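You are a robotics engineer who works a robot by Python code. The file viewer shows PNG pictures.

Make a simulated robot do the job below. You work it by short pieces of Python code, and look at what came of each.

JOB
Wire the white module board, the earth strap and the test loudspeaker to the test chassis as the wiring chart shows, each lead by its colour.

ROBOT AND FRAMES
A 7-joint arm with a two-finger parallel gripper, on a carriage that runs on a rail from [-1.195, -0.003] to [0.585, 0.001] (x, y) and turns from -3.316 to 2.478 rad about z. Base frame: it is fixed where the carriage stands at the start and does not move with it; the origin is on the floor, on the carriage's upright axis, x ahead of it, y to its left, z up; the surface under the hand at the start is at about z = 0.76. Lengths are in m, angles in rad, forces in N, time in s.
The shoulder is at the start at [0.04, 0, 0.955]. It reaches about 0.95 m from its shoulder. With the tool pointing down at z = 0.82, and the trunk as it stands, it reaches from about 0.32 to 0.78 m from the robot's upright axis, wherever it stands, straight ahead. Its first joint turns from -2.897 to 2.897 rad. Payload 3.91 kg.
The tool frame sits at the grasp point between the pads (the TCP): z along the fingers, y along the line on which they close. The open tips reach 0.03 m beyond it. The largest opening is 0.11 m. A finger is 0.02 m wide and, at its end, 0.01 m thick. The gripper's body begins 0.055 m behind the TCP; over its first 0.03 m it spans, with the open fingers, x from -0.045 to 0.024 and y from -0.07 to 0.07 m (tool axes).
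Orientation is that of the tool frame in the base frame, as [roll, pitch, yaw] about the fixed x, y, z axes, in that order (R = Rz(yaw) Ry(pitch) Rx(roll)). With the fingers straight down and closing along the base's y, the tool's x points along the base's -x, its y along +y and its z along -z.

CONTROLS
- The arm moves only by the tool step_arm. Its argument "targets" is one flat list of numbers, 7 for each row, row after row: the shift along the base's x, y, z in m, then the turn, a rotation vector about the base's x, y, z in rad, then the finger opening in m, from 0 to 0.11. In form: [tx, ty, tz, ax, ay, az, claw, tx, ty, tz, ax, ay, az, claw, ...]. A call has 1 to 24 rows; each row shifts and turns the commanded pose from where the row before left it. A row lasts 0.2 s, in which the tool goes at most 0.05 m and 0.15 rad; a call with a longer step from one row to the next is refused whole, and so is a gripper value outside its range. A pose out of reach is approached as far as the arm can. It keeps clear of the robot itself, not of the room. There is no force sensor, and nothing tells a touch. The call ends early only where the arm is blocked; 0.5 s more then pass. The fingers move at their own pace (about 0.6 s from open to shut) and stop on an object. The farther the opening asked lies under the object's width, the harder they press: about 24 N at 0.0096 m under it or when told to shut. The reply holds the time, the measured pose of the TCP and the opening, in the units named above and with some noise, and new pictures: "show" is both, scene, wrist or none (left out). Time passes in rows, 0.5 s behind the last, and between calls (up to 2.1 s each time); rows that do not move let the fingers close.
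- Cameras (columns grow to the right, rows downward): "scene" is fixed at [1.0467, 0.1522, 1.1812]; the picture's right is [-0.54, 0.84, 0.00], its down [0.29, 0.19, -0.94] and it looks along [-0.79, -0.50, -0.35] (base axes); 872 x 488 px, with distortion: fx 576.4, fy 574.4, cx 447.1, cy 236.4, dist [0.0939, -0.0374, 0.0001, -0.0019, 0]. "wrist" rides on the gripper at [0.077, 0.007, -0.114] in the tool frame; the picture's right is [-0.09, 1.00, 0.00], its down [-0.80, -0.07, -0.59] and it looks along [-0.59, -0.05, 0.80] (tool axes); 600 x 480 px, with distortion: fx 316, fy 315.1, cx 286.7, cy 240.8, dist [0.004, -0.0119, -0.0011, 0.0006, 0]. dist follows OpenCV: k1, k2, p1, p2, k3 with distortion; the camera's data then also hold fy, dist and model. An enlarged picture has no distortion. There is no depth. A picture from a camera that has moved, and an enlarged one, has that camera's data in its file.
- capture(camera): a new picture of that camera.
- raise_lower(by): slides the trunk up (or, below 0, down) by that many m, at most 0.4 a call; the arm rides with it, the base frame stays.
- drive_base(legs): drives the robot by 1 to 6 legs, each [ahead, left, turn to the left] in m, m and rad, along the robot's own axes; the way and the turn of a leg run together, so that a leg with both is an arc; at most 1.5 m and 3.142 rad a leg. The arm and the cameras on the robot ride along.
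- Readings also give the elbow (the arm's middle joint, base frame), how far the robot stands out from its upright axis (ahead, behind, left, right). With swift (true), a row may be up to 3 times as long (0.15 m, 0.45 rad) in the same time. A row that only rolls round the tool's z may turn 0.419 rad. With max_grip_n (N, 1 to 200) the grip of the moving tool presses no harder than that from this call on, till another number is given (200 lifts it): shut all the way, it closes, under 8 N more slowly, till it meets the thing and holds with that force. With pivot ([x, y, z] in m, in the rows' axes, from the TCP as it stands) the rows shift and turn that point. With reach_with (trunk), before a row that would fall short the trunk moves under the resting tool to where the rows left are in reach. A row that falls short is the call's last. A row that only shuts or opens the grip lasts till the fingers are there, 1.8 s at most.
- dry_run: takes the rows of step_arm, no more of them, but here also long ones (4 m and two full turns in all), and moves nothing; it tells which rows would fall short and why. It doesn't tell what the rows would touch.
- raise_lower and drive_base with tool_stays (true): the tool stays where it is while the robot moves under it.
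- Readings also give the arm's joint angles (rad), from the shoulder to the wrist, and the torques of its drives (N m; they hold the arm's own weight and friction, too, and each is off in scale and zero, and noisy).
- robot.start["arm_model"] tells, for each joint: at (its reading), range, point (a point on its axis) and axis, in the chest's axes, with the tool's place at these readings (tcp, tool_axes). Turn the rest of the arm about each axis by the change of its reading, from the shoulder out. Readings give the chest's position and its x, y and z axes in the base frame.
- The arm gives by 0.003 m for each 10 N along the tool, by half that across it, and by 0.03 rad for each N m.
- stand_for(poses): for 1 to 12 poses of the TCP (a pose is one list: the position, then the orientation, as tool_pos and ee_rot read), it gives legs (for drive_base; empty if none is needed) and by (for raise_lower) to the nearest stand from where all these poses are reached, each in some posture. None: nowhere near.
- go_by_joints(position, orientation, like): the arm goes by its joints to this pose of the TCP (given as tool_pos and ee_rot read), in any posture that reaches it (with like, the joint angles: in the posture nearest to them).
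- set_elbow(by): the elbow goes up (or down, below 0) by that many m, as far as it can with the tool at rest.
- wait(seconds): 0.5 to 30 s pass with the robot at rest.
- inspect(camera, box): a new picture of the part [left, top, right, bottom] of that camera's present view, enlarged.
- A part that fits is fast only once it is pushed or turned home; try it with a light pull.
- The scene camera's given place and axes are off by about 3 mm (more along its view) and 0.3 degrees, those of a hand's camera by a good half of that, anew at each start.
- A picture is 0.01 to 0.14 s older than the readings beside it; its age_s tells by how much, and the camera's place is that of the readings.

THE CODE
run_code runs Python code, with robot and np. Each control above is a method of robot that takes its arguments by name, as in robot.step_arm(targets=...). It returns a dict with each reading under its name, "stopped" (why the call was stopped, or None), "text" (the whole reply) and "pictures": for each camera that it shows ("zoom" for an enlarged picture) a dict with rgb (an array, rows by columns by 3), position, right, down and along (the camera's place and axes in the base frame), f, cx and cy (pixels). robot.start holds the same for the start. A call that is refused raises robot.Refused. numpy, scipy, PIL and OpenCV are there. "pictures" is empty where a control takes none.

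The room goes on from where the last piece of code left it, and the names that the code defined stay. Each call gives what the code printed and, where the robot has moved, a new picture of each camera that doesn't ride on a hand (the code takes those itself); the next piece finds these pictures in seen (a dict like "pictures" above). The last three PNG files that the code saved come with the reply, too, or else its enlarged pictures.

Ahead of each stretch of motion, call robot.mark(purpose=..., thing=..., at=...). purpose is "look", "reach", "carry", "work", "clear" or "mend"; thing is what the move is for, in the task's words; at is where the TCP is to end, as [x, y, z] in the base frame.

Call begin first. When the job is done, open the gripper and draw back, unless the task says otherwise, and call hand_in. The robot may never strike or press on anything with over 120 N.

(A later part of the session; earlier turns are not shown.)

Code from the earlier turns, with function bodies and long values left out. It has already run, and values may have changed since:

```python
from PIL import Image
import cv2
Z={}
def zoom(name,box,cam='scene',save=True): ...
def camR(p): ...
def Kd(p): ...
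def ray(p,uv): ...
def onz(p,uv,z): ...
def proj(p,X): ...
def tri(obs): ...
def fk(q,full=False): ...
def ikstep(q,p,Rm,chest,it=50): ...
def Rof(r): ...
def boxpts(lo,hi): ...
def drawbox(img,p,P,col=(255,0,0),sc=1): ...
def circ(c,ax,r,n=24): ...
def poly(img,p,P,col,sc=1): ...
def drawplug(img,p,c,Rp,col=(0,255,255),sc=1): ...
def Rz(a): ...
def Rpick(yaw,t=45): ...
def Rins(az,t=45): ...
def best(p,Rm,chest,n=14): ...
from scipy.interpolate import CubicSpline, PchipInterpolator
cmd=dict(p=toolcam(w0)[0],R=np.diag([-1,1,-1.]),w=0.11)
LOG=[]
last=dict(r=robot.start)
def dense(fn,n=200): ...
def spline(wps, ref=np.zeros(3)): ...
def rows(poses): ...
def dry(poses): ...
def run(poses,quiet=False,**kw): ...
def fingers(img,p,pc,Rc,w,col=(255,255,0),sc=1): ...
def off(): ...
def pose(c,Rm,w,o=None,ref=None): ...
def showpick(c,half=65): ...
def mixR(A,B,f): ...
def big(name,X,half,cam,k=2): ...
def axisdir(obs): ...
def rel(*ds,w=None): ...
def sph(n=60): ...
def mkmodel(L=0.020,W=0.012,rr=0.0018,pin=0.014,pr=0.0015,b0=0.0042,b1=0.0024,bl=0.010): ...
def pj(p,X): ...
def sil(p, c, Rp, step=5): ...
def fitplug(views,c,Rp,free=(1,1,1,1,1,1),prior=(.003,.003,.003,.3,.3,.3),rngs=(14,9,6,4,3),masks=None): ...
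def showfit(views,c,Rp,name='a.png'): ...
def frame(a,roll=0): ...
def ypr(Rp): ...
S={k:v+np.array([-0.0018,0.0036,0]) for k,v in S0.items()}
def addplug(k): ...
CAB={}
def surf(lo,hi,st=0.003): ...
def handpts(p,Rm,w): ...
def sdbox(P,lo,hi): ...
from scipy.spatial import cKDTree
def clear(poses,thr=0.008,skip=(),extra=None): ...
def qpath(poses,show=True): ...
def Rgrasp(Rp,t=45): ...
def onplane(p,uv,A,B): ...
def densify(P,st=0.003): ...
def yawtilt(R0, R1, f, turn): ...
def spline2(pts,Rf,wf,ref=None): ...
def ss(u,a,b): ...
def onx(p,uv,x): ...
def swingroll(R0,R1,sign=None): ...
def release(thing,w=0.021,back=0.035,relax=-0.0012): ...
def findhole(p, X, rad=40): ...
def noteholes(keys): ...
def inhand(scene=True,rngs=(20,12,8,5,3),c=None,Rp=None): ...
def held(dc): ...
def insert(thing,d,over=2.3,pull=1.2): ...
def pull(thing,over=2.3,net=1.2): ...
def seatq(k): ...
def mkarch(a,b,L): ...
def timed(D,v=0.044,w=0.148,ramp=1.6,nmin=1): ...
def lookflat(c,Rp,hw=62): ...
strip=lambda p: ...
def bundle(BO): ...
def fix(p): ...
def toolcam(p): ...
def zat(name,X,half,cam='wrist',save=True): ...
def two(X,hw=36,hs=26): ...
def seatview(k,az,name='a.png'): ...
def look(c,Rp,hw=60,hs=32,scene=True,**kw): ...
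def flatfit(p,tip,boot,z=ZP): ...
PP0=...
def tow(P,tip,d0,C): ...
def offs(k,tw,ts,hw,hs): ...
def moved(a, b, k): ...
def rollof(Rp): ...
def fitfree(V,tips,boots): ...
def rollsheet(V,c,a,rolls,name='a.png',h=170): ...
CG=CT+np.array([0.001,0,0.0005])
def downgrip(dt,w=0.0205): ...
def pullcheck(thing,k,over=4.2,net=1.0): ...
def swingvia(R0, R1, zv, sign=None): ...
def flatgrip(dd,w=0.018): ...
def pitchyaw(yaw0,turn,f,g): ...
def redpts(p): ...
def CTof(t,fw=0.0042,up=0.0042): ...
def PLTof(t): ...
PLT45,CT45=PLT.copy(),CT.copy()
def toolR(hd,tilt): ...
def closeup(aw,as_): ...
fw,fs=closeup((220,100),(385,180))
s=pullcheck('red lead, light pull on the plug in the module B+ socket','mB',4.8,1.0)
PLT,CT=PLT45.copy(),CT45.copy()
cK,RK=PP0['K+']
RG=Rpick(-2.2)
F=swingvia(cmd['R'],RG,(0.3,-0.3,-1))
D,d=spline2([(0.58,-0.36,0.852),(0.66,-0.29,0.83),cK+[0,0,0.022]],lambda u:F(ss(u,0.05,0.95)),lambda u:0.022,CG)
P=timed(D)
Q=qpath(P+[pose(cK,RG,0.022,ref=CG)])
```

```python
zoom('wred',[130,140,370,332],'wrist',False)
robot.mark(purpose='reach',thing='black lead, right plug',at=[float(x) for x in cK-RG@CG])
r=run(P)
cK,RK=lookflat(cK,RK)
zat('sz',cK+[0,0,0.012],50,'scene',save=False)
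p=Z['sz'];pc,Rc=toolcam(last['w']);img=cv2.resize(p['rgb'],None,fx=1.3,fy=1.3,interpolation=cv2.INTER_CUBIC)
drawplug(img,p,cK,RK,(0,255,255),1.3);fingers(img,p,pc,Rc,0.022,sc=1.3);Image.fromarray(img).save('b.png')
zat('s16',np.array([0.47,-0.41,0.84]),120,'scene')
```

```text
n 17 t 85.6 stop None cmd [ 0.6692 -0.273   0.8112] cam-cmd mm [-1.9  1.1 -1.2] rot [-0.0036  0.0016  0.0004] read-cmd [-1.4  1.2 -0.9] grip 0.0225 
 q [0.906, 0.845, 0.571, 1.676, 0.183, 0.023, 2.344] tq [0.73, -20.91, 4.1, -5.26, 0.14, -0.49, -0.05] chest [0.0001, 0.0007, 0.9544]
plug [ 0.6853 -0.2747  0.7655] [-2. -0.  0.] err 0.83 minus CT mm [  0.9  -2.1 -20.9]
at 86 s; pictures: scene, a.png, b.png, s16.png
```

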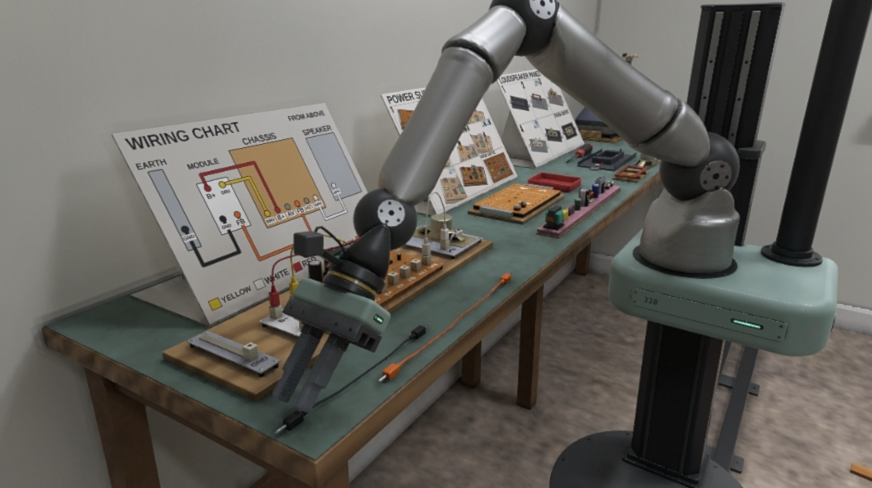

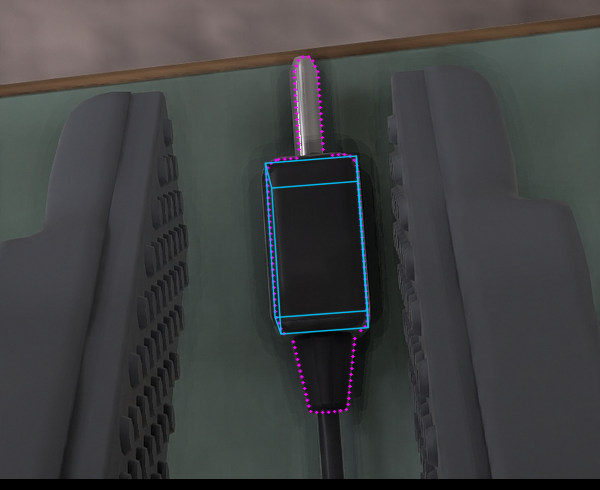

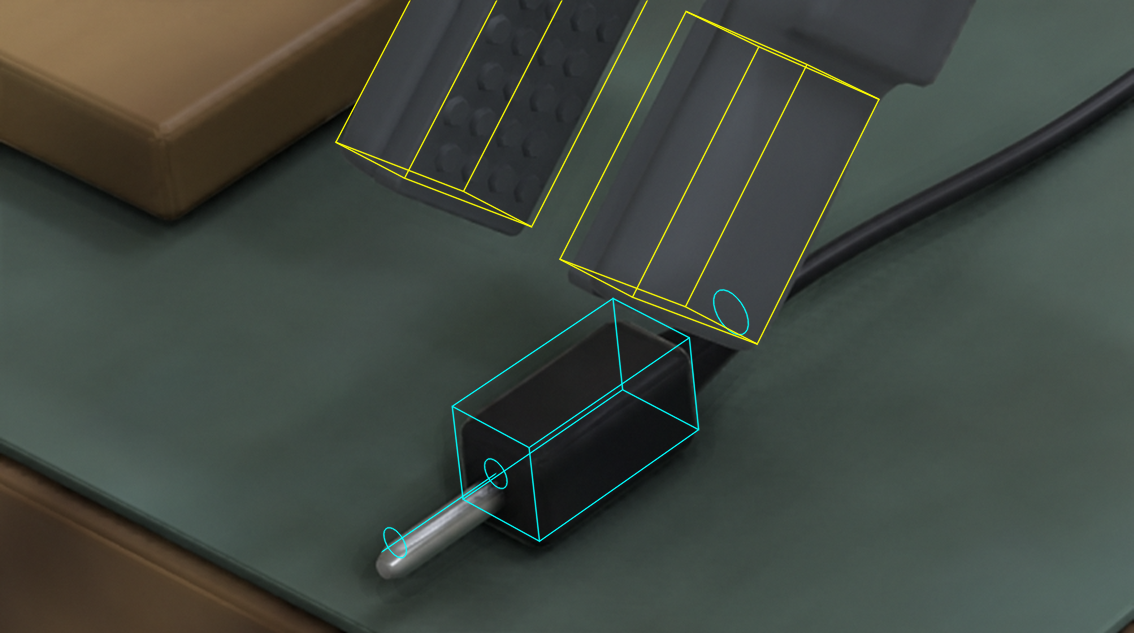

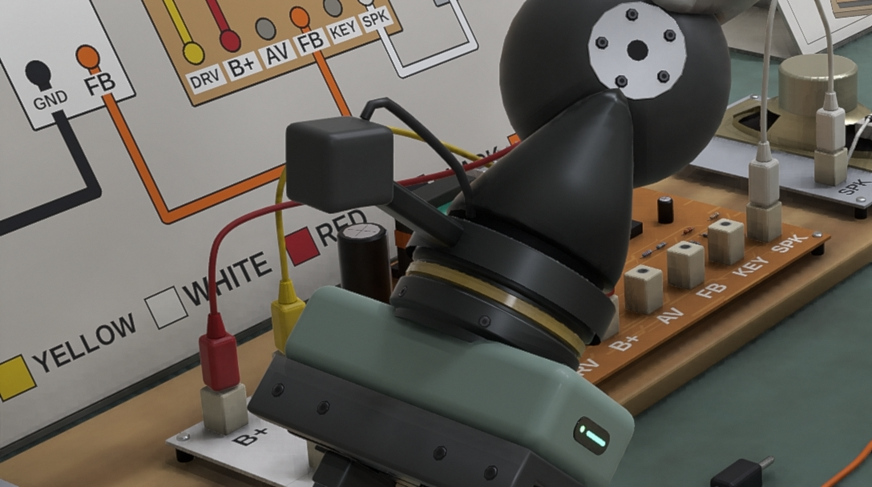

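```python
r=flatgrip((-0.3,-1.6,-20.7),w=0.0225)
c,Rp=inhand()
TR=45;CH,PP=held((0.5,-0.2,1.0));OFF=np.array([-0.0012,0.0006,-0.0004])
RI=Rins(-97);tg=S['eGND']+[0,0,0.0295]
pts=[(0.68,-0.274,0.795),(0.66,-0.285,0.826),(0.648,-0.335,0.835),tg]
_,d=spline2(pts,lambda u:RI,lambda u:0,CH);print(d)
ft=PchipInterpolator(d,[45,33,-8,-38,-45]);fh=PchipInterpolator(d,[-2.2,0,25,66,83])
D,d=spline2(pts,lambda u:toolR(float(fh(u)),float(ft(u))),lambda u:0,CH)
P=timed(D);print(len(P));clear(P,0.02,extra=PP,skip=('table',));Q=qpath(P);print(Q[::2].round(2));tow(D,(0.432,-0.266),0.254,CH);r=dry(P)
```

```text
n 5 t 87.1 stop None cmd [ 0.6689 -0.2746  0.7905] cam-cmd mm [ 0.1 -0.2  0. ] rot [-0.0028 -0.0009  0.0007] read-cmd [ 0.1  0.4 -0.2] grip 0.0109 
 q [0.913, 0.892, 0.578, 1.669, 0.175, -0.009, 2.321] tq [0.16, -21.14, 3.88, -5.04, 0.14, -0.43, -0.11] chest [0.0002, 0.0007, 0.9543]
plug [ 0.6879 -0.275   0.7661] [-2.8 -1.3 -0. ] err 0.43 in tool mm [ 0.7 -0.5  1.7] rel ypr [-0.7 -1.2  0.1]
[0.     0.1656 0.3817 0.6747 1.    ]
17
near: {('plug', 'eGND'): (5.2, 16), ('f+', 'eGND'): (19.6, 16), ('f-', 'eGND'): (19.9, 16)}
q end [ 0.26  0.97 -0.17  1.14 -0.76  1.    1.77] min [ 0.24  0.79 -0.17  0.57 -0.76  0.08  1.77] max [0.86 1.17 0.51 1.64 0.22 1.6  2.49] maxstep 0.23 err 0.0
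[[ 0.86  0.85  0.51  1.64  0.2   0.08  2.35  0.  ]
 [ 0.62  0.79  0.21  1.43  0.17  0.53  2.47  0.  ]
 [ 0.52  0.87  0.12  1.17  0.04  0.94  2.48  0.  ]
 [ 0.44  1.    0.07  0.88 -0.09  1.29  2.41  0.  ]
 [ 0.38  1.12  0.02  0.63 -0.22  1.54  2.25  0.  ]
 [ 0.32  1.17 -0.03  0.57 -0.36  1.6   2.05  0.  ]
 [ 0.26  1.1  -0.09  0.76 -0.5   1.45  1.91  0.  ]
 [ 0.24  1.   -0.14  1.02 -0.66  1.19  1.81  0.  ]
 [ 0.26  0.97 -0.17  1.14 -0.76  1.    1.77  0.  ]]
free tip -> [ 0.5108 -0.2889] dist 0.168 dir 142.0
every row is in reach
at 87 s; pictures: scene, a.png
```

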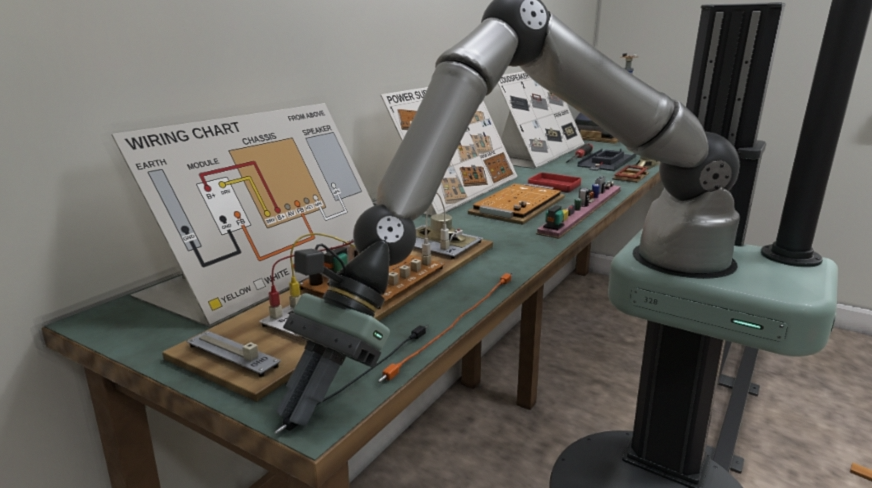

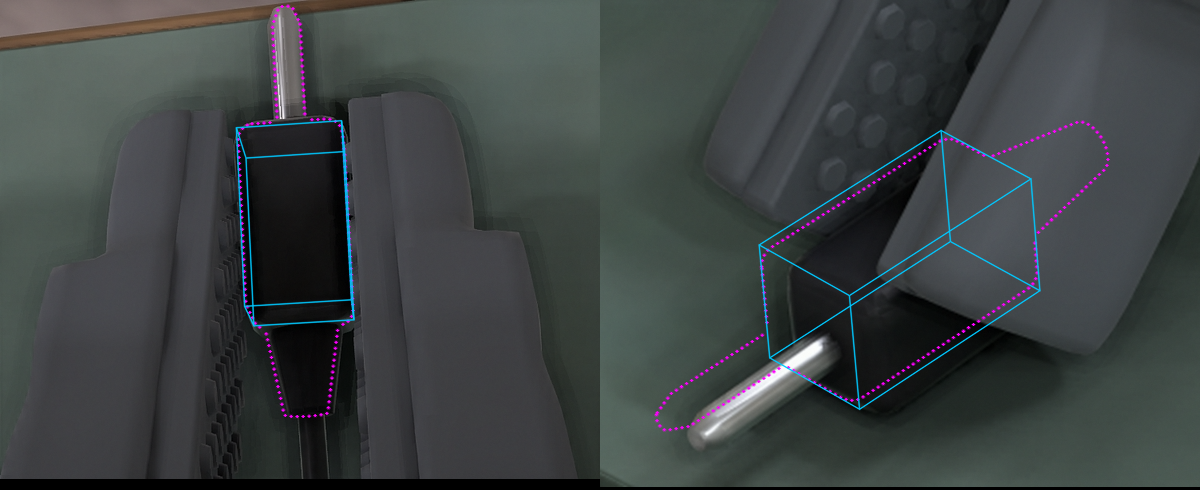

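```python
ft=PchipInterpolator(d,[45,35,2,-33,-45]);fh=PchipInterpolator(d,[-2.2,2,38,76,83])
D,d=spline2(pts,lambda u:toolR(float(fh(u)),float(ft(u))),lambda u:0,CH)
P=timed(D);print(len(P));clear(P,0.02,extra=PP,skip=('table',));Q=qpath(P);tow(D,(0.432,-0.266),0.254,CH);r=dry(P)
if 'every row' in r['text']:
    robot.mark(purpose='carry',thing='black lead, right plug to the earth strap GND socket',at=[float(x) for x in S['eGND']+[0,0,0.01]-RI@CH])
    r=run(P)
    two(S['eGND']+[0,0,0.008],40,34)
```

```text
17
near: {('plug', 'eGND'): (5.2, 16), ('f+', 'eGND'): (19.6, 16), ('f-', 'eGND'): (19.9, 16)}
q end [ 0.31  0.96 -0.07  1.14 -0.86  1.03  1.8 ] min [ 0.3   0.8  -0.07  0.86 -0.86  0.08  1.78] max [0.87 1.01 0.52 1.64 0.2  1.36 2.38] maxstep 0.22 err 0.0
free tip -> [ 0.5091 -0.2911] dist 0.168 dir 143.0
every row is in reach
n 17 t 91.0 stop None cmd [ 0.6459 -0.369   0.847 ] cam-cmd mm [-0.5  0.3 -0.2] rot [0.0043 0.0004 0.0065] read-cmd [-0.3  1.7  0. ] grip 0.0109 
 q [0.321, 0.956, -0.049, 1.148, -0.871, 1.033, 1.808] tq [0.83, -25.16, -1.46, -6.77, -0.59, 0.05, -0.02] chest [0.0002, 0.0008, 0.9542]
at 91 s; pictures: scene, a.png, b.png
```

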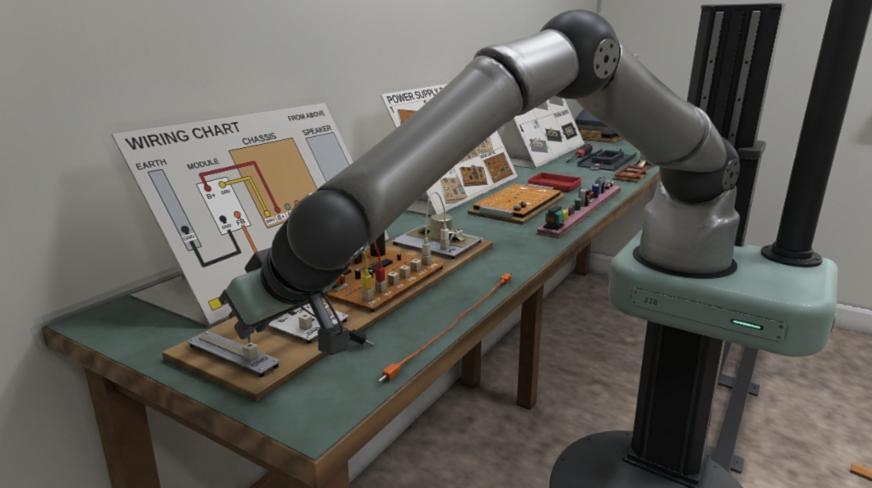

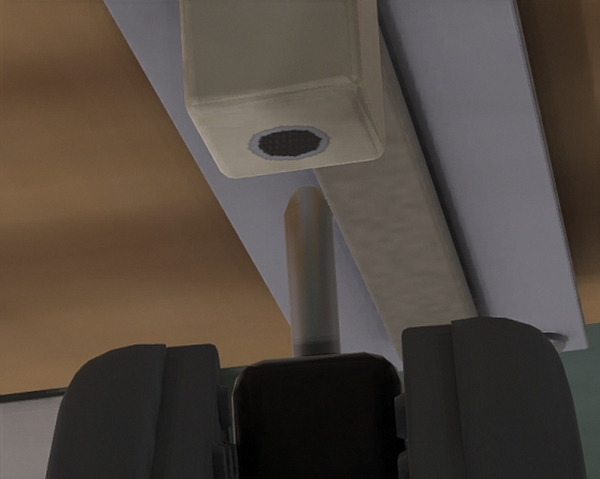

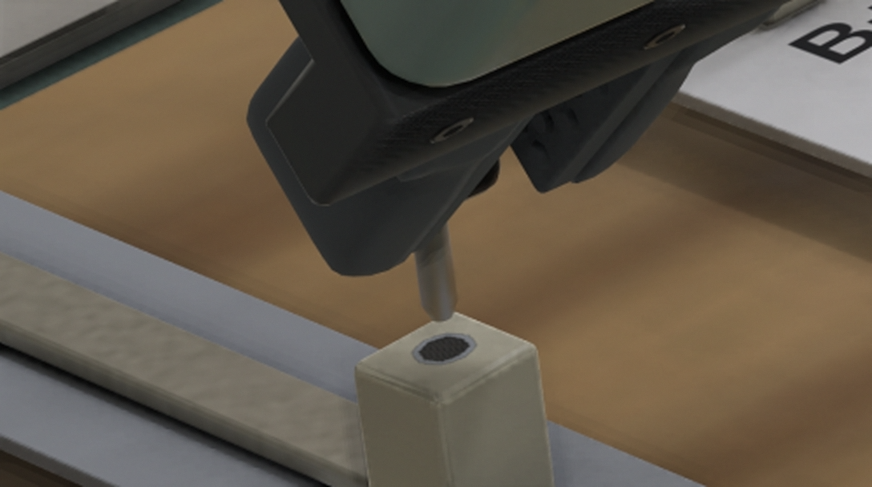

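```python
fw,fs=closeup((220,100),(385,180))
d=offs('eGND',(307,191),(441.5,317),(288.5,143),(443,349))
```

```text
H (array([ 0.6413, -0.3927,  0.7989]), [0.47, 0.47]) T (array([ 0.6429, -0.3902,  0.804 ]), [0.38, 0.38]) 
 tip-hole mm [1.54 2.51 5.07] tip in tool [0.0147 0.     0.0457]
at 91 s; pictures: c.png
```

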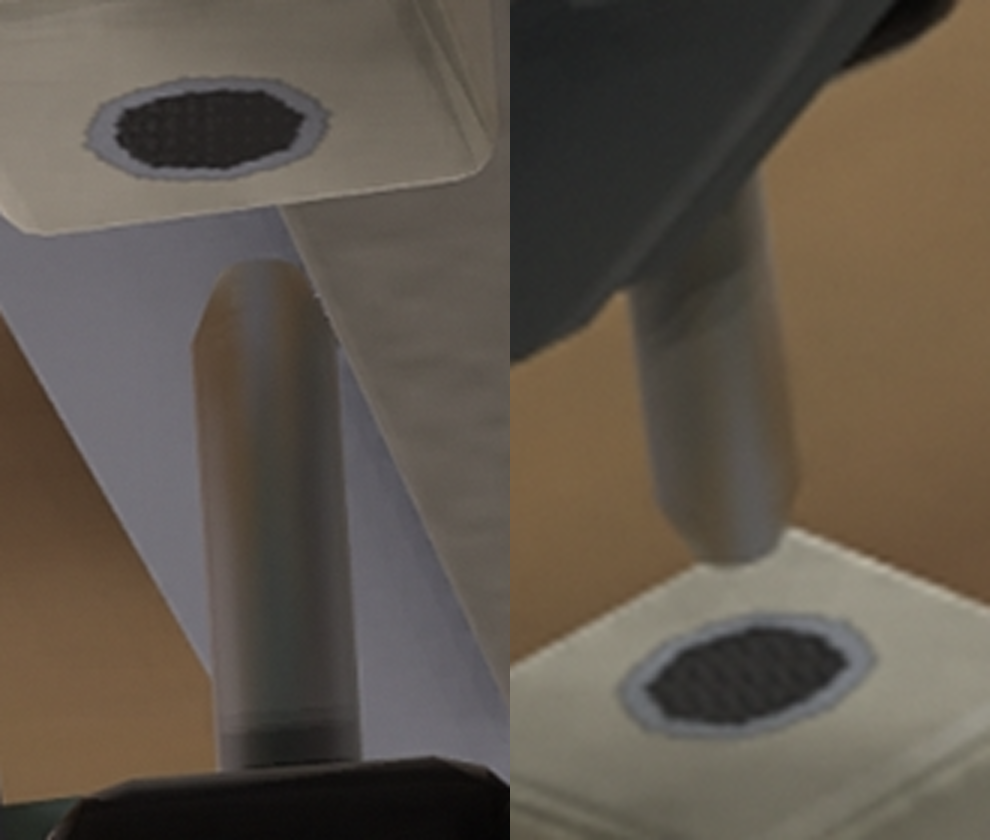

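```python
d=offs('eGND',fw(262,275),fs(738,550),fw(209,129),fs(747,676))
r=insert('black lead, press plug into the earth strap GND socket',d*[1,0.93,1],over=5.0)
g1=zat('wz',S['eGND']+[0,0,0.008],45)
```

```text
H (array([ 0.6414, -0.3924,  0.799 ]), [0.44, 0.44]) T (array([ 0.6429, -0.3901,  0.804 ]), [0.39, 0.39]) 
 tip-hole mm [1.45 2.27 4.95] tip in tool [0.0147 0.     0.0456]
n 7 t 93.2 stop None cmd [ 0.6445 -0.3711  0.823 ] cam-cmd mm [-0.4  1.   4.5] rot [-0.005   0.0003  0.0029] read-cmd [-1.1  1.6  4. ] grip 0.0109 
 q [0.326, 0.984, -0.04, 1.155, -0.902, 1.016, 1.85] tq [0.24, -18.09, -0.38, -4.39, 0.6, -0.31, -0.03] chest [-0.0002, 0.001, 0.9543]
at 93 s; pictures: scene, wz.png
```

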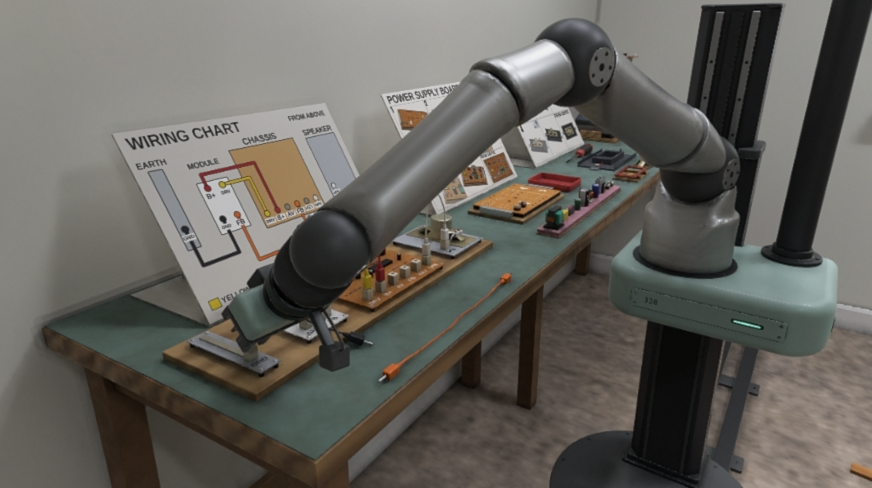

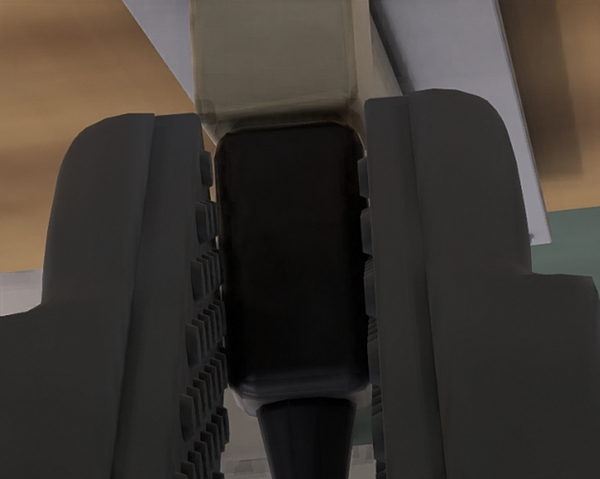

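```python
s=pullcheck('black lead, light pull on the plug in the earth strap GND socket','eGND',4.8,1.0)
addplug('eGND')
Image.fromarray(last['w']['rgb']).save('c.png')
zat('sz',np.array([0.522,-0.305,0.772]),38,'scene')
```

```text
n 2 t 94.0 stop None cmd [ 0.6445 -0.3711  0.8288] cam-cmd mm [-1.1  0.9 -1.4] rot [0.0039 0.0003 0.005 ] read-cmd [-1.1  1.3 -1.5] grip 0.0109 
 q [0.33, 0.981, -0.037, 1.157, -0.895, 1.014, 1.841] tq [1.07, -25.48, -0.85, -7.28, -0.54, 0.17, -0.17] chest [0.0003, 0.0006, 0.9541]
socket shift in the hand picture, mm 0.0 0.0 match 0.98
at 94 s; pictures: scene, b.png, c.png, sz.png
```

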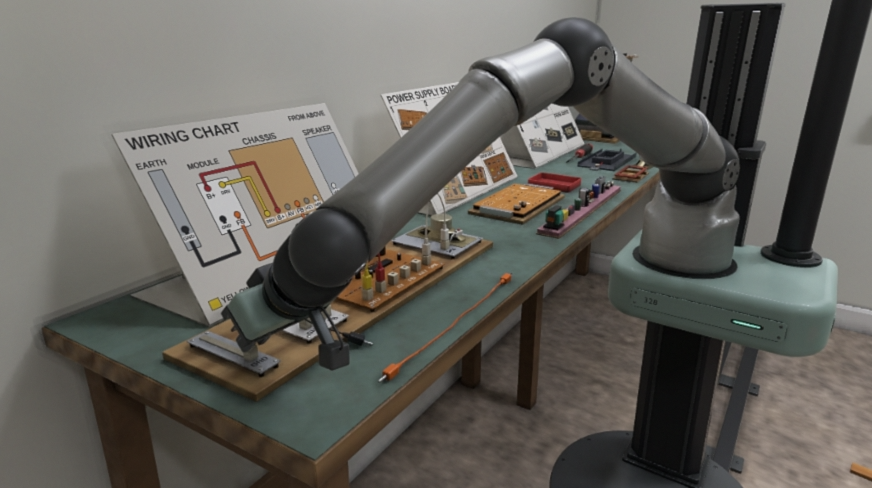

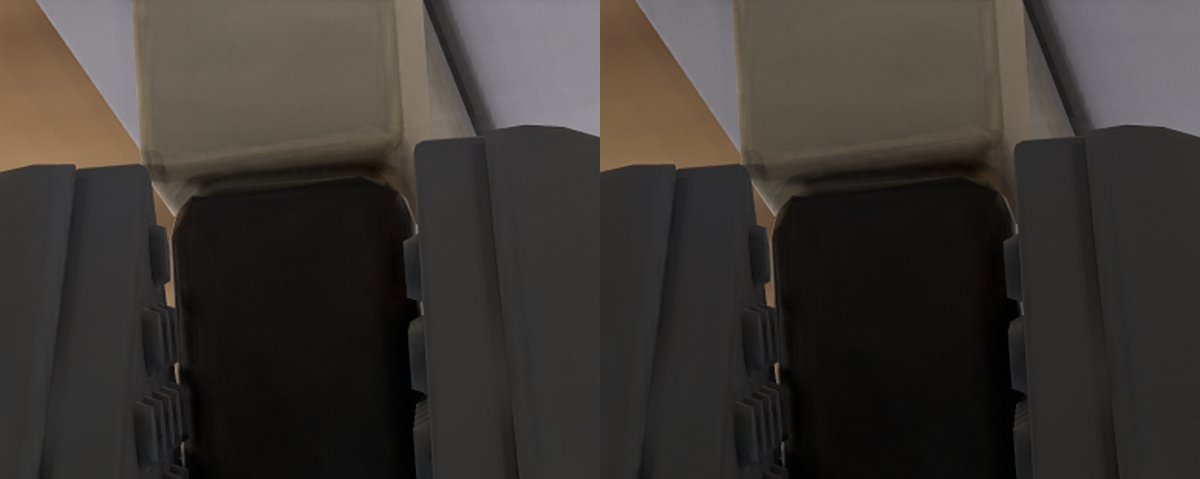

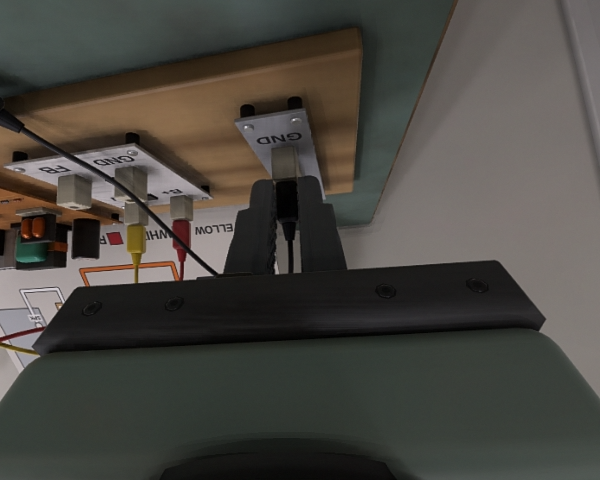

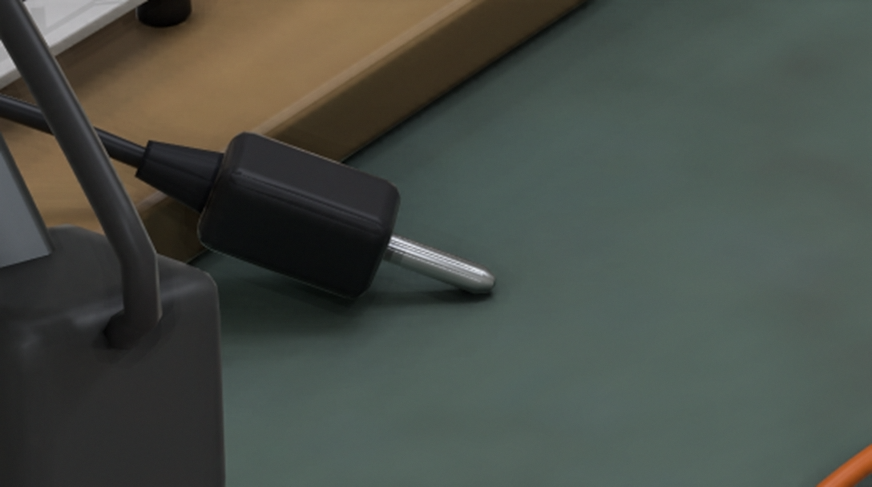

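```python
w=fix(last['w']);B=tri([(w,(22,129)),(Z['sz'],(143,159))]);T=onz(Z['sz'],(492,284),0.7604);print(B,T,np.linalg.norm(T-B[0]))
a=(T-B[0])/np.linalg.norm(T-B[0])
c2,R2,e=fitplug([Z['sz']],(T+B[0])/2-0.002*a,frame(a,-5),prior=(.001,.001,.001,.3,.05,.05));print(c2,ypr(R2),e)
rollsheet([Z['sz']],c2,R2[:,0],(-15,-5,5,15),'b.png')
r=release('black lead, right plug',w=0.021,relax=-0.001)
Image.fromarray(last['w']['rgb']).save('c.png');Image.fromarray(Z['wred']['rgb']).save('a.png')
```

```text
(array([ 0.535 , -0.3384,  0.7791]), [0.02, 0.02]) [ 0.5109 -0.306   0.7604] 0.04450867285210321
[ 0.5241 -0.3237  0.7706] [126.3  25.2  10.9] 0.4888527288737905
n 4 t 95.2 stop None cmd [ 0.6475 -0.3465  0.8526] cam-cmd mm [-2.   1.7 -0.1] rot [0.0053 0.0005 0.0052] read-cmd [-2.3 -0.4  0.8] grip 0.0208 
 q [0.297, 0.929, -0.035, 1.183, -0.88, 1.054, 1.841] tq [-0.06, -23.66, -1.21, -6.59, -0.43, 0.21, -0.04] chest [0.0003, 0.0007, 0.9542]
at 95 s; pictures: scene, b.png, c.png, a.png
```

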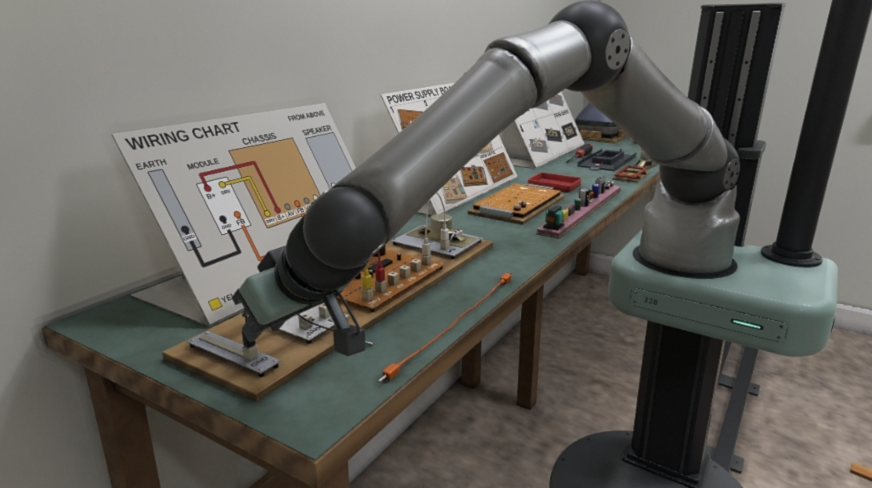

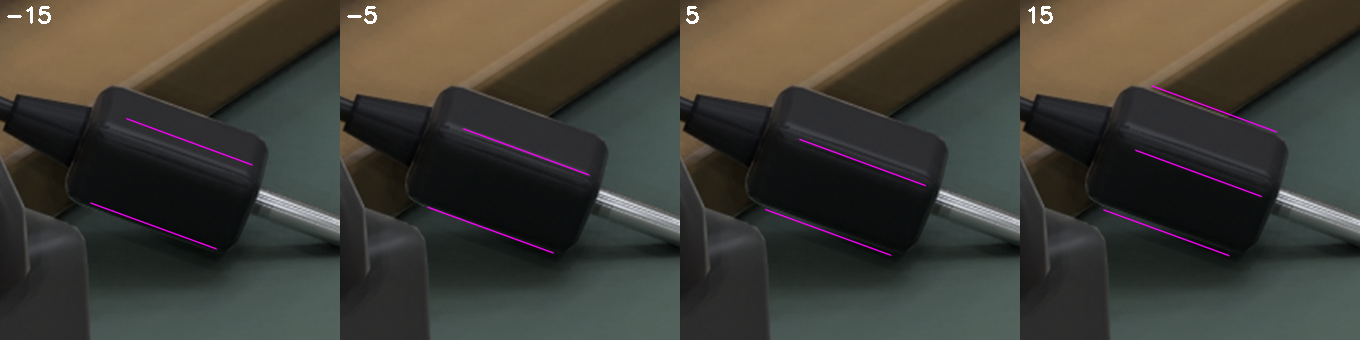

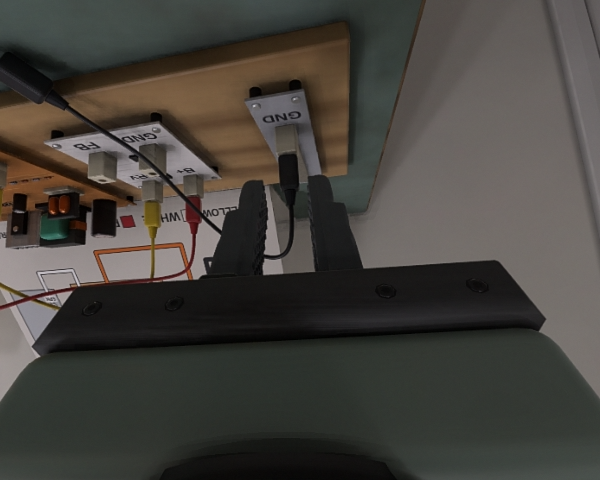

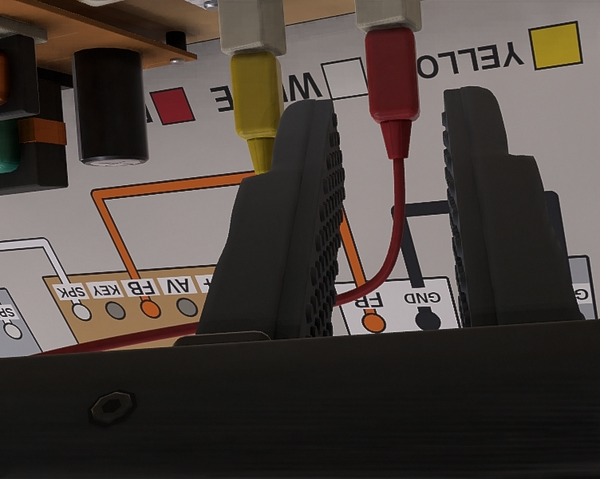

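```python
wA=fix(last['w']);wB=fix([l for l in LOG if abs(l['r']['time']-81.8)<0.06][0]['w']);sB=Z['s16']
def curve(px): return densify(np.array(px,float),0.5)
cB_=cKDTree(curve([(289,205),(289,232),(284,249),(266,259),(208,271),(150,283)]))
cS_=cKDTree(curve([(215,312),(213,260),(225,228),(255,212),(300,203),(400,184),(440,175),(480,163),(512,150)]))
for u in [(194,240),(189,266),(175,274),(150,278),(110,283),(70,288),(30,294),(2,298)]:
    o,v=ray(wA,u);X=o+np.linspace(0.12,0.40,600)[:,None]*v
    d1=cS_.query(proj(sB,X))[0];d2=cB_.query(proj(wB,X))[0]
    print(u,'scene',X[d1.argmin()].round(3),d1.min().round(1),'wrist',X[d2.argmin()].round(3),d2.min().round(1))
zoom('z1',[0,200,240,392],'wrist')
zoom('z2',[290,215,410,282],'scene')
```

```text
(194, 240) scene [ 0.547 -0.453  0.833] 0.2 wrist [ 0.554 -0.439  0.836] 0.1
(189, 266) scene [ 0.541 -0.454  0.855] 0.2 wrist [ 0.55  -0.437  0.857] 0.0
(175, 274) scene [ 0.528 -0.456  0.861] 0.1 wrist [ 0.539 -0.436  0.862] 0.1
(150, 278) scene [ 0.512 -0.445  0.863] 0.2 wrist [ 0.526 -0.424  0.865] 0.2
(110, 283) scene [ 0.491 -0.425  0.866] 0.1 wrist [ 0.5   -0.414  0.867] 0.1
(70, 288) scene [ 0.471 -0.408  0.869] 0.1 wrist [ 0.475 -0.404  0.869] 9.5
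(30, 294) scene [ 0.451 -0.396  0.872] 0.1 wrist [ 0.366 -0.469  0.869] 47.6
(2, 298) scene [ 0.437 -0.388  0.874] 8.1 wrist [ 0.353 -0.453  0.872] 74.1
at 95 s; pictures: z1.png, z2.png
```

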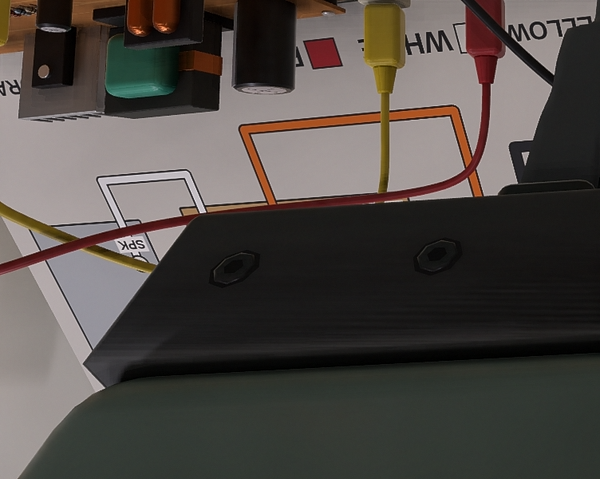

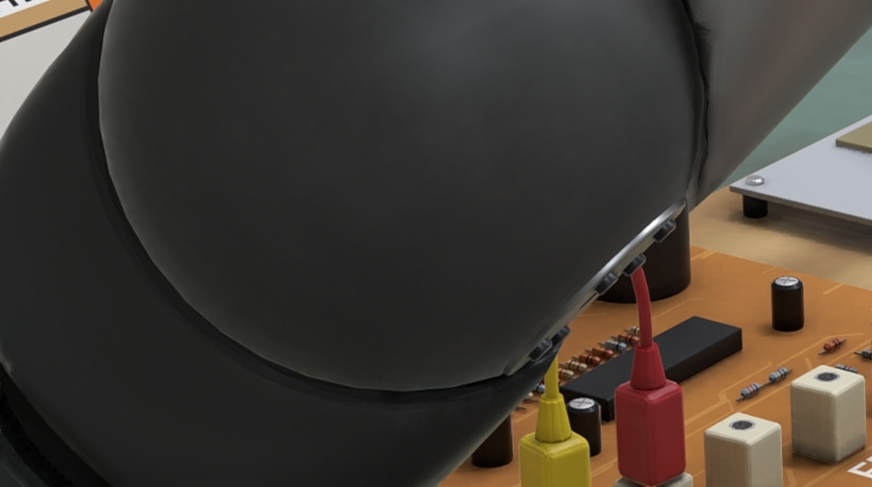

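```python
CAB['red']=densify([(0.5507,-0.4488,0.83),(0.547,-0.445,0.856),(0.52,-0.434,0.864),(0.495,-0.42,0.866),(0.472,-0.406,0.869),(0.45,-0.394,0.873),(0.425,-0.381,0.882),(0.407,-0.378,0.865),(0.4044,-0.3766,0.83)])
CAB['black']=densify([(0.6416,-0.392,0.83),(0.638,-0.394,0.853),(0.618,-0.396,0.858),(0.595,-0.39,0.836),(0.57,-0.375,0.808),(0.535,-0.338,0.779)])
R2=frame(R2[:,0],-3)
for ro in (-8,-3,2):
    RG=Rgrasp(frame(R2[:,0],ro));print(ro,end=' ');clear([pose(c2,RG,0.02,ref=CG)],0.015)
RG=Rgrasp(R2);F=swingroll(cmd['R'],RG);OFF=np.array([-0.001,0.0006,-0.0004])
pre=c2-RG[:,2]*0.026
D,d=spline2([(0.62,-0.325,0.845),(0.555,-0.315,0.835),pre],lambda u:F(ss(u,0.05,0.97)),lambda u:0.021,CG)
P=timed(D);print(len(P));clear(P,0.015);Q=qpath(P);r=dry(P)
```

```text
-8 near: {('body', 'cable red'): (13.2, 0), ('f+', 'table'): (9.7, 0), ('f+', 'cable black'): (11.7, 0), ('f-', 'table'): (5.9, 0), ('f-', 'wood'): (-0.9, 0), ('f-', 'mod'): (12.2, 0), ('f-', 'cable black'): (12.0, 0)}
-3 near: {('f+', 'table'): (8.9, 0), ('f+', 'cable black'): (11.7, 0), ('f-', 'table'): (7.4, 0), ('f-', 'wood'): (-0.0, 0), ('f-', 'mod'): (14.4, 0), ('f-', 'cable black'): (12.0, 0)}
2 near: {('f+', 'table'): (7.7, 0), ('f+', 'cable black'): (11.7, 0), ('f-', 'table'): (8.7, 0), ('f-', 'wood'): (0.4, 0), ('f-', 'cable black'): (12.0, 0)}
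swing 62 roll -50
12
near: {}
q end [ 0.92  0.98  0.53  1.14 -0.27  1.42  0.45] min [ 0.28  0.81 -0.03  1.14 -0.88  1.07  0.45] max [ 0.92  0.98  0.53  1.24 -0.27  1.42  1.85] maxstep 0.15 err 0.0
every row is in reach
at 95 s; pictures: scene
```

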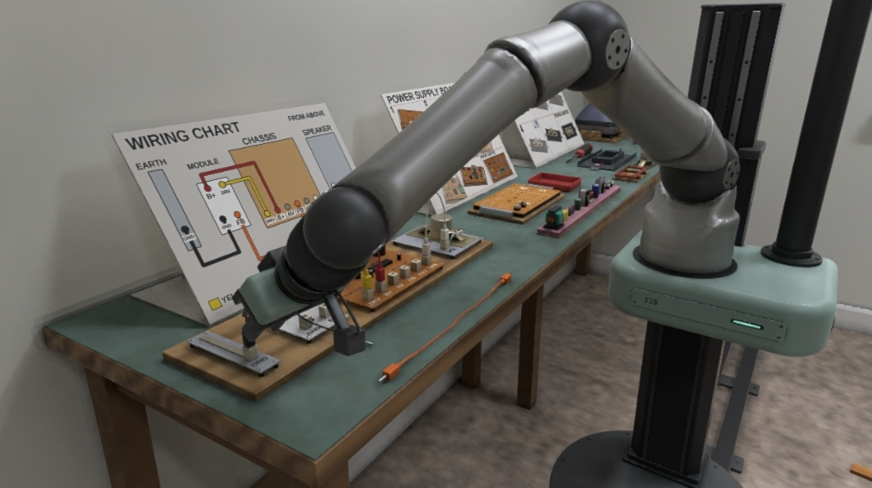

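```python
RG=Rgrasp(frame(R2[:,0],3));F=swingroll(cmd['R'],RG)
cg=c2+0.002*RG[:,1];clear([pose(cg,RG,0.019,ref=CT+[0.0005,0,0.0005])],0.008)
pre=cg-RG[:,2]*0.026
D,d=spline2([(0.62,-0.325,0.845),(0.555,-0.315,0.835),pre],lambda u:F(ss(u,0.05,0.97)),lambda u:0.021-0.002*u,CG)
P=timed(D);clear(P,0.015)
robot.mark(purpose='reach',thing='black lead, left plug',at=[float(x) for x in cg-RG@CG])
r=run(P)
c3,R3=look(c2,R2,rngs=(25,16,9,6,4),prior=(.003,.003,.003,.05,.03,.03))
p=Z['sz'];pc,Rc=toolcam(last['w']);p=zat('sz2',c2+[0,0,0.015],50,'scene',save=False);img=cv2.resize(p['rgb'],None,fx=1.3,fy=1.3,interpolation=cv2.INTER_CUBIC)
drawplug(img,p,c3,R3,(0,255,255),1.3);fingers(img,p,pc,Rc,0.019,sc=1.3);Image.fromarray(img).save('b.png')
```

```text
swing 59 roll -48
near: {('f+', 'table'): (7.5, 0), ('f-', 'wood'): (2.3, 0)}
near: {('f-', 'cable black'): (14.1, 10)}
n 11 t 97.8 stop None cmd [ 0.5377 -0.3343  0.8242] cam-cmd mm [-0.7  0.8 -0.7] rot [ 0.0021 -0.0037  0.0031] read-cmd [-1.2  1.4  0.2] grip 0.02 
 q [0.867, 0.993, 0.504, 1.11, -0.307, 1.461, 0.552] tq [0.1, -23.9, 2.44, -5.48, 0.2, 0.19, -0.01] chest [0.001, -0.0002, 0.9558]
plug [ 0.5211 -0.3263  0.7682] [124.7  24.2   7.9] err 1.0 in tool mm [-0.1 -6.4 28.5] rel ypr [-1.6 -1.   5.9]
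at 98 s; pictures: scene, a.png, b.png
```

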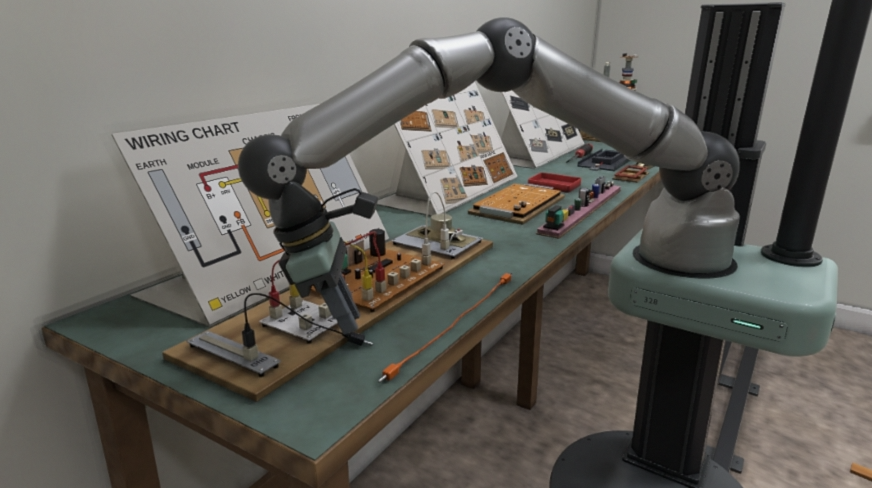

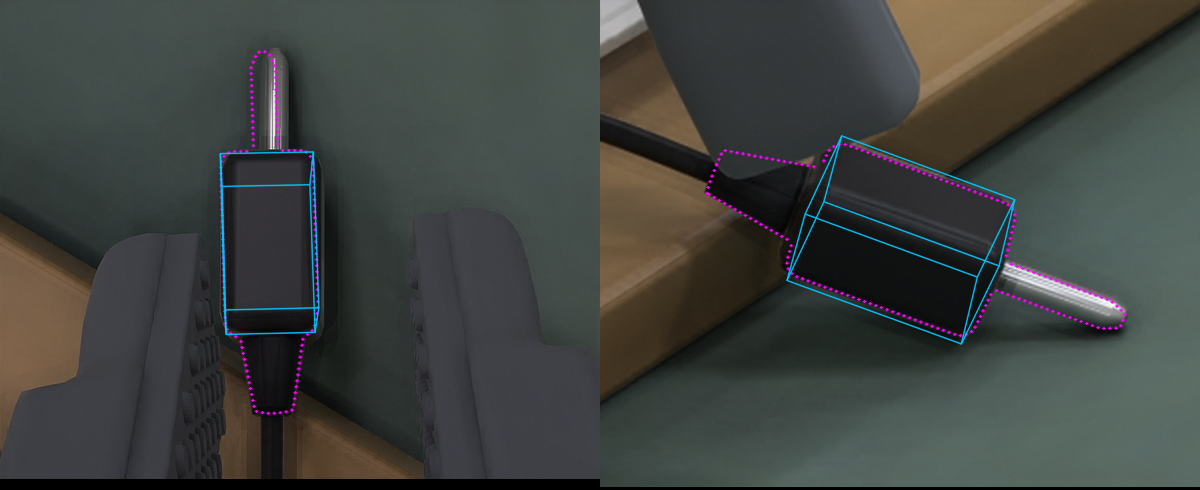

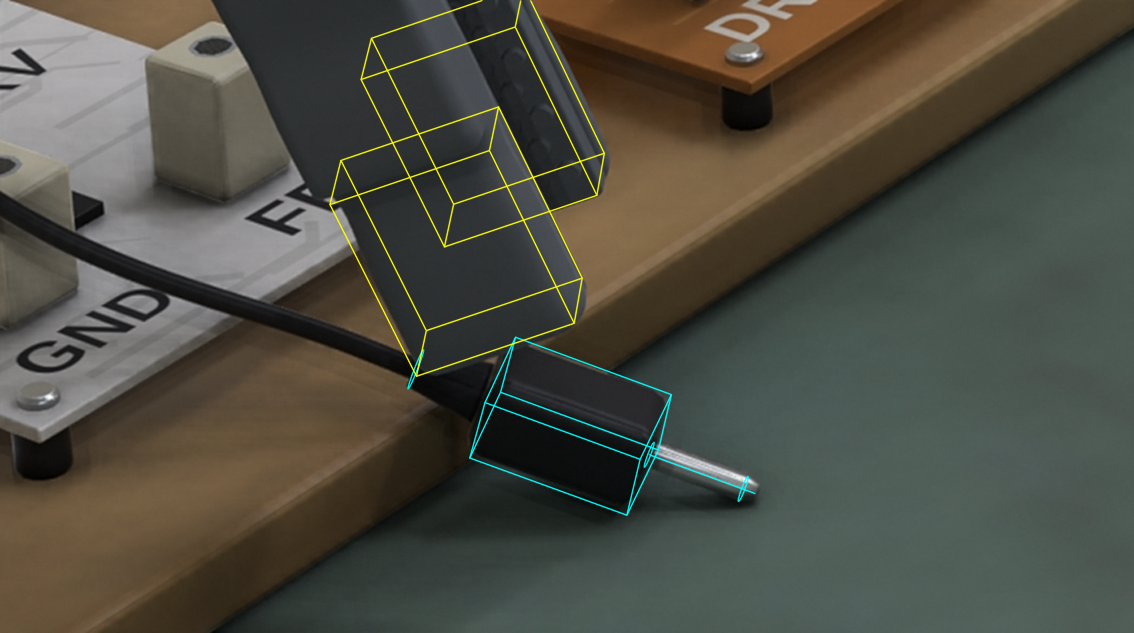

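```python
V=[Z['wz'],Z['sz']];ox=int(np.clip(proj(V[1],c3)[0],300,572))-300-600
T=tri([(V[0],(274,50)),(V[1],(1127+ox,318))]);B=tri([(V[0],(272,413)),(V[1],(713+ox,170))]);print(T,B,np.linalg.norm(T[0]-B[0]))
a=(T[0]-B[0])/np.linalg.norm(T[0]-B[0]);c3=(T[0]+B[0])/2-0.002*a;R3=frame(a,-3);showfit(V,c3,R3)
pc,Rc=toolcam(last['w']);dt=(Rc.T@(c3-pc)-CT)*1e3;print(c3,ypr(R3),dt,ypr((Rc@PLT).T@R3))
print('wood edge',onz(V[0],(0,214),0.7595),onz(V[0],(420,456),0.7595),onz(V[1],(600+ox,411),0.7595))
OFF=off()
for sy in (1.5,2.3):
  for sx,sz in ((0.5,0.5),(-0.5,0.5),(0,1.5)):
    print(sy,sx,sz,end=' ');clear([(cmd['p']+cmd['R']@(dt+[-sx,sy,-sz])*1e-3,cmd['R'],0.019)],0.008)
```

```text
(array([ 0.5095, -0.3068,  0.7594]), [0.2, 0.2]) (array([ 0.5317, -0.3419,  0.7766]), [0.14, 0.14]) 0.0449360205167081
[ 0.5216 -0.3259  0.7688] [122.2  22.5  -3. ] [ 0.1833 -5.8385 27.9828] [-3.8 -2.9 -3.9]
wood edge [ 0.4895 -0.342   0.7595] [ 0.5516 -0.341   0.7595] [ 0.5521 -0.3398  0.7595]
1.5 0.5 0.5 near: {('f+', 'table'): (5.8, 0), ('f-', 'table'): (7.1, 0), ('f-', 'wood'): (-0.2, 0)}
1.5 -0.5 0.5 near: {('f+', 'table'): (6.1, 0), ('f-', 'table'): (7.5, 0), ('f-', 'wood'): (0.5, 0)}
1.5 0 1.5 near: {('f+', 'table'): (6.9, 0), ('f-', 'wood'): (-0.1, 0)}
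2.3 0.5 0.5 near: {('f+', 'table'): (5.7, 0), ('f-', 'table'): (7.1, 0), ('f-', 'wood'): (0.2, 0)}
2.3 -0.5 0.5 near: {('f+', 'table'): (6.1, 0), ('f-', 'table'): (7.4, 0), ('f-', 'wood'): (1.0, 0)}
2.3 0 1.5 near: {('f+', 'table'): (6.8, 0), ('f-', 'wood'): (0.4, 0)}
at 98 s; pictures: a.png
```

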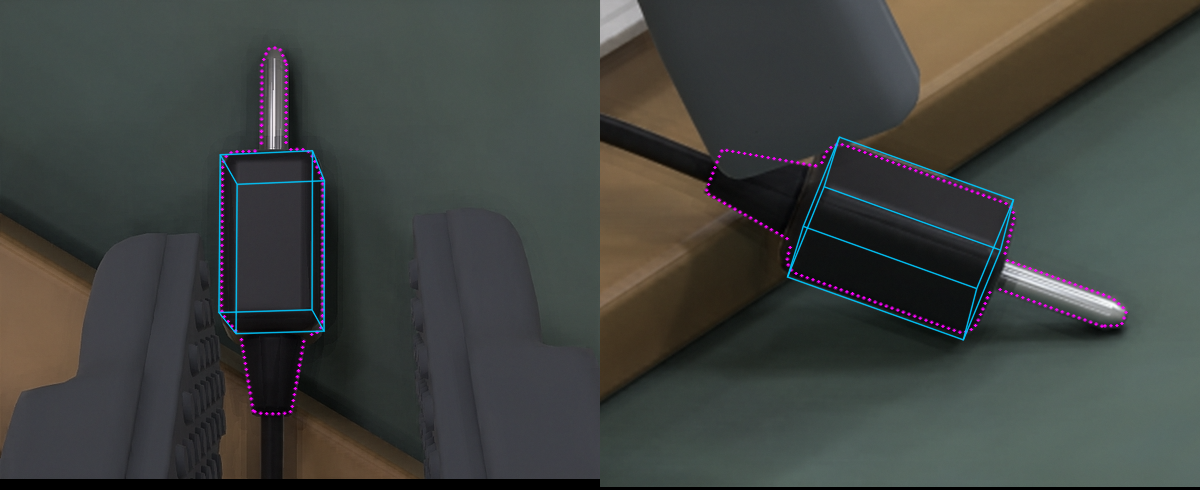

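```python
RG=Rz(np.radians(-3))@Rgrasp(frame(a,4));CG2=CT+np.array([-0.0002,-0.0021,0.001])
tgt=pose(c3,RG,0.019,ref=CG2);clear([tgt],0.008)
p0,R0=cmd['p'].copy(),cmd['R'];ax=RG[:,2]*((tgt[0]-p0)@RG[:,2]);lat=tgt[0]-p0-ax
P=[(p0+lat*g+ax*f,mixR(R0,RG,g),0.019) for f,g in ((0.15,0.6),(0.5,1),(0.85,1),(1,1))]
clear(P,0.008)
r=run(P+[(tgt[0],RG,0.019),(tgt[0],RG,0)])
c,Rp=inhand()
```

```text
near: {('f+', 'table'): (5.8, 0), ('f-', 'table'): (7.7, 0), ('f-', 'wood'): (1.9, 0)}
near: {('f-', 'wood'): (1.7, 2), ('f+', 'table'): (5.8, 3), ('f-', 'table'): (7.7, 3)}
n 6 t 99.5 stop None cmd [ 0.529  -0.331   0.7987] cam-cmd mm [-0.2 -0.2 -0.9] rot [ 0.0006 -0.0033  0.0021] read-cmd [ 0.1  1.7 -0. ] grip 0.0111 
 q [0.876, 1.023, 0.478, 1.133, -0.255, 1.435, 0.648] tq [0.78, -23.9, 2.87, -5.55, 0.35, 0.26, -0.13] chest [0.001, -0.0002, 0.9558]
plug [ 0.523  -0.3249  0.7686] [117.9  21.1   3.7] err 0.76 in tool mm [ 1.2 -0.4  1.4] rel ypr [-1.1 -1.6  0.4]
at 100 s; pictures: scene, a.png
```

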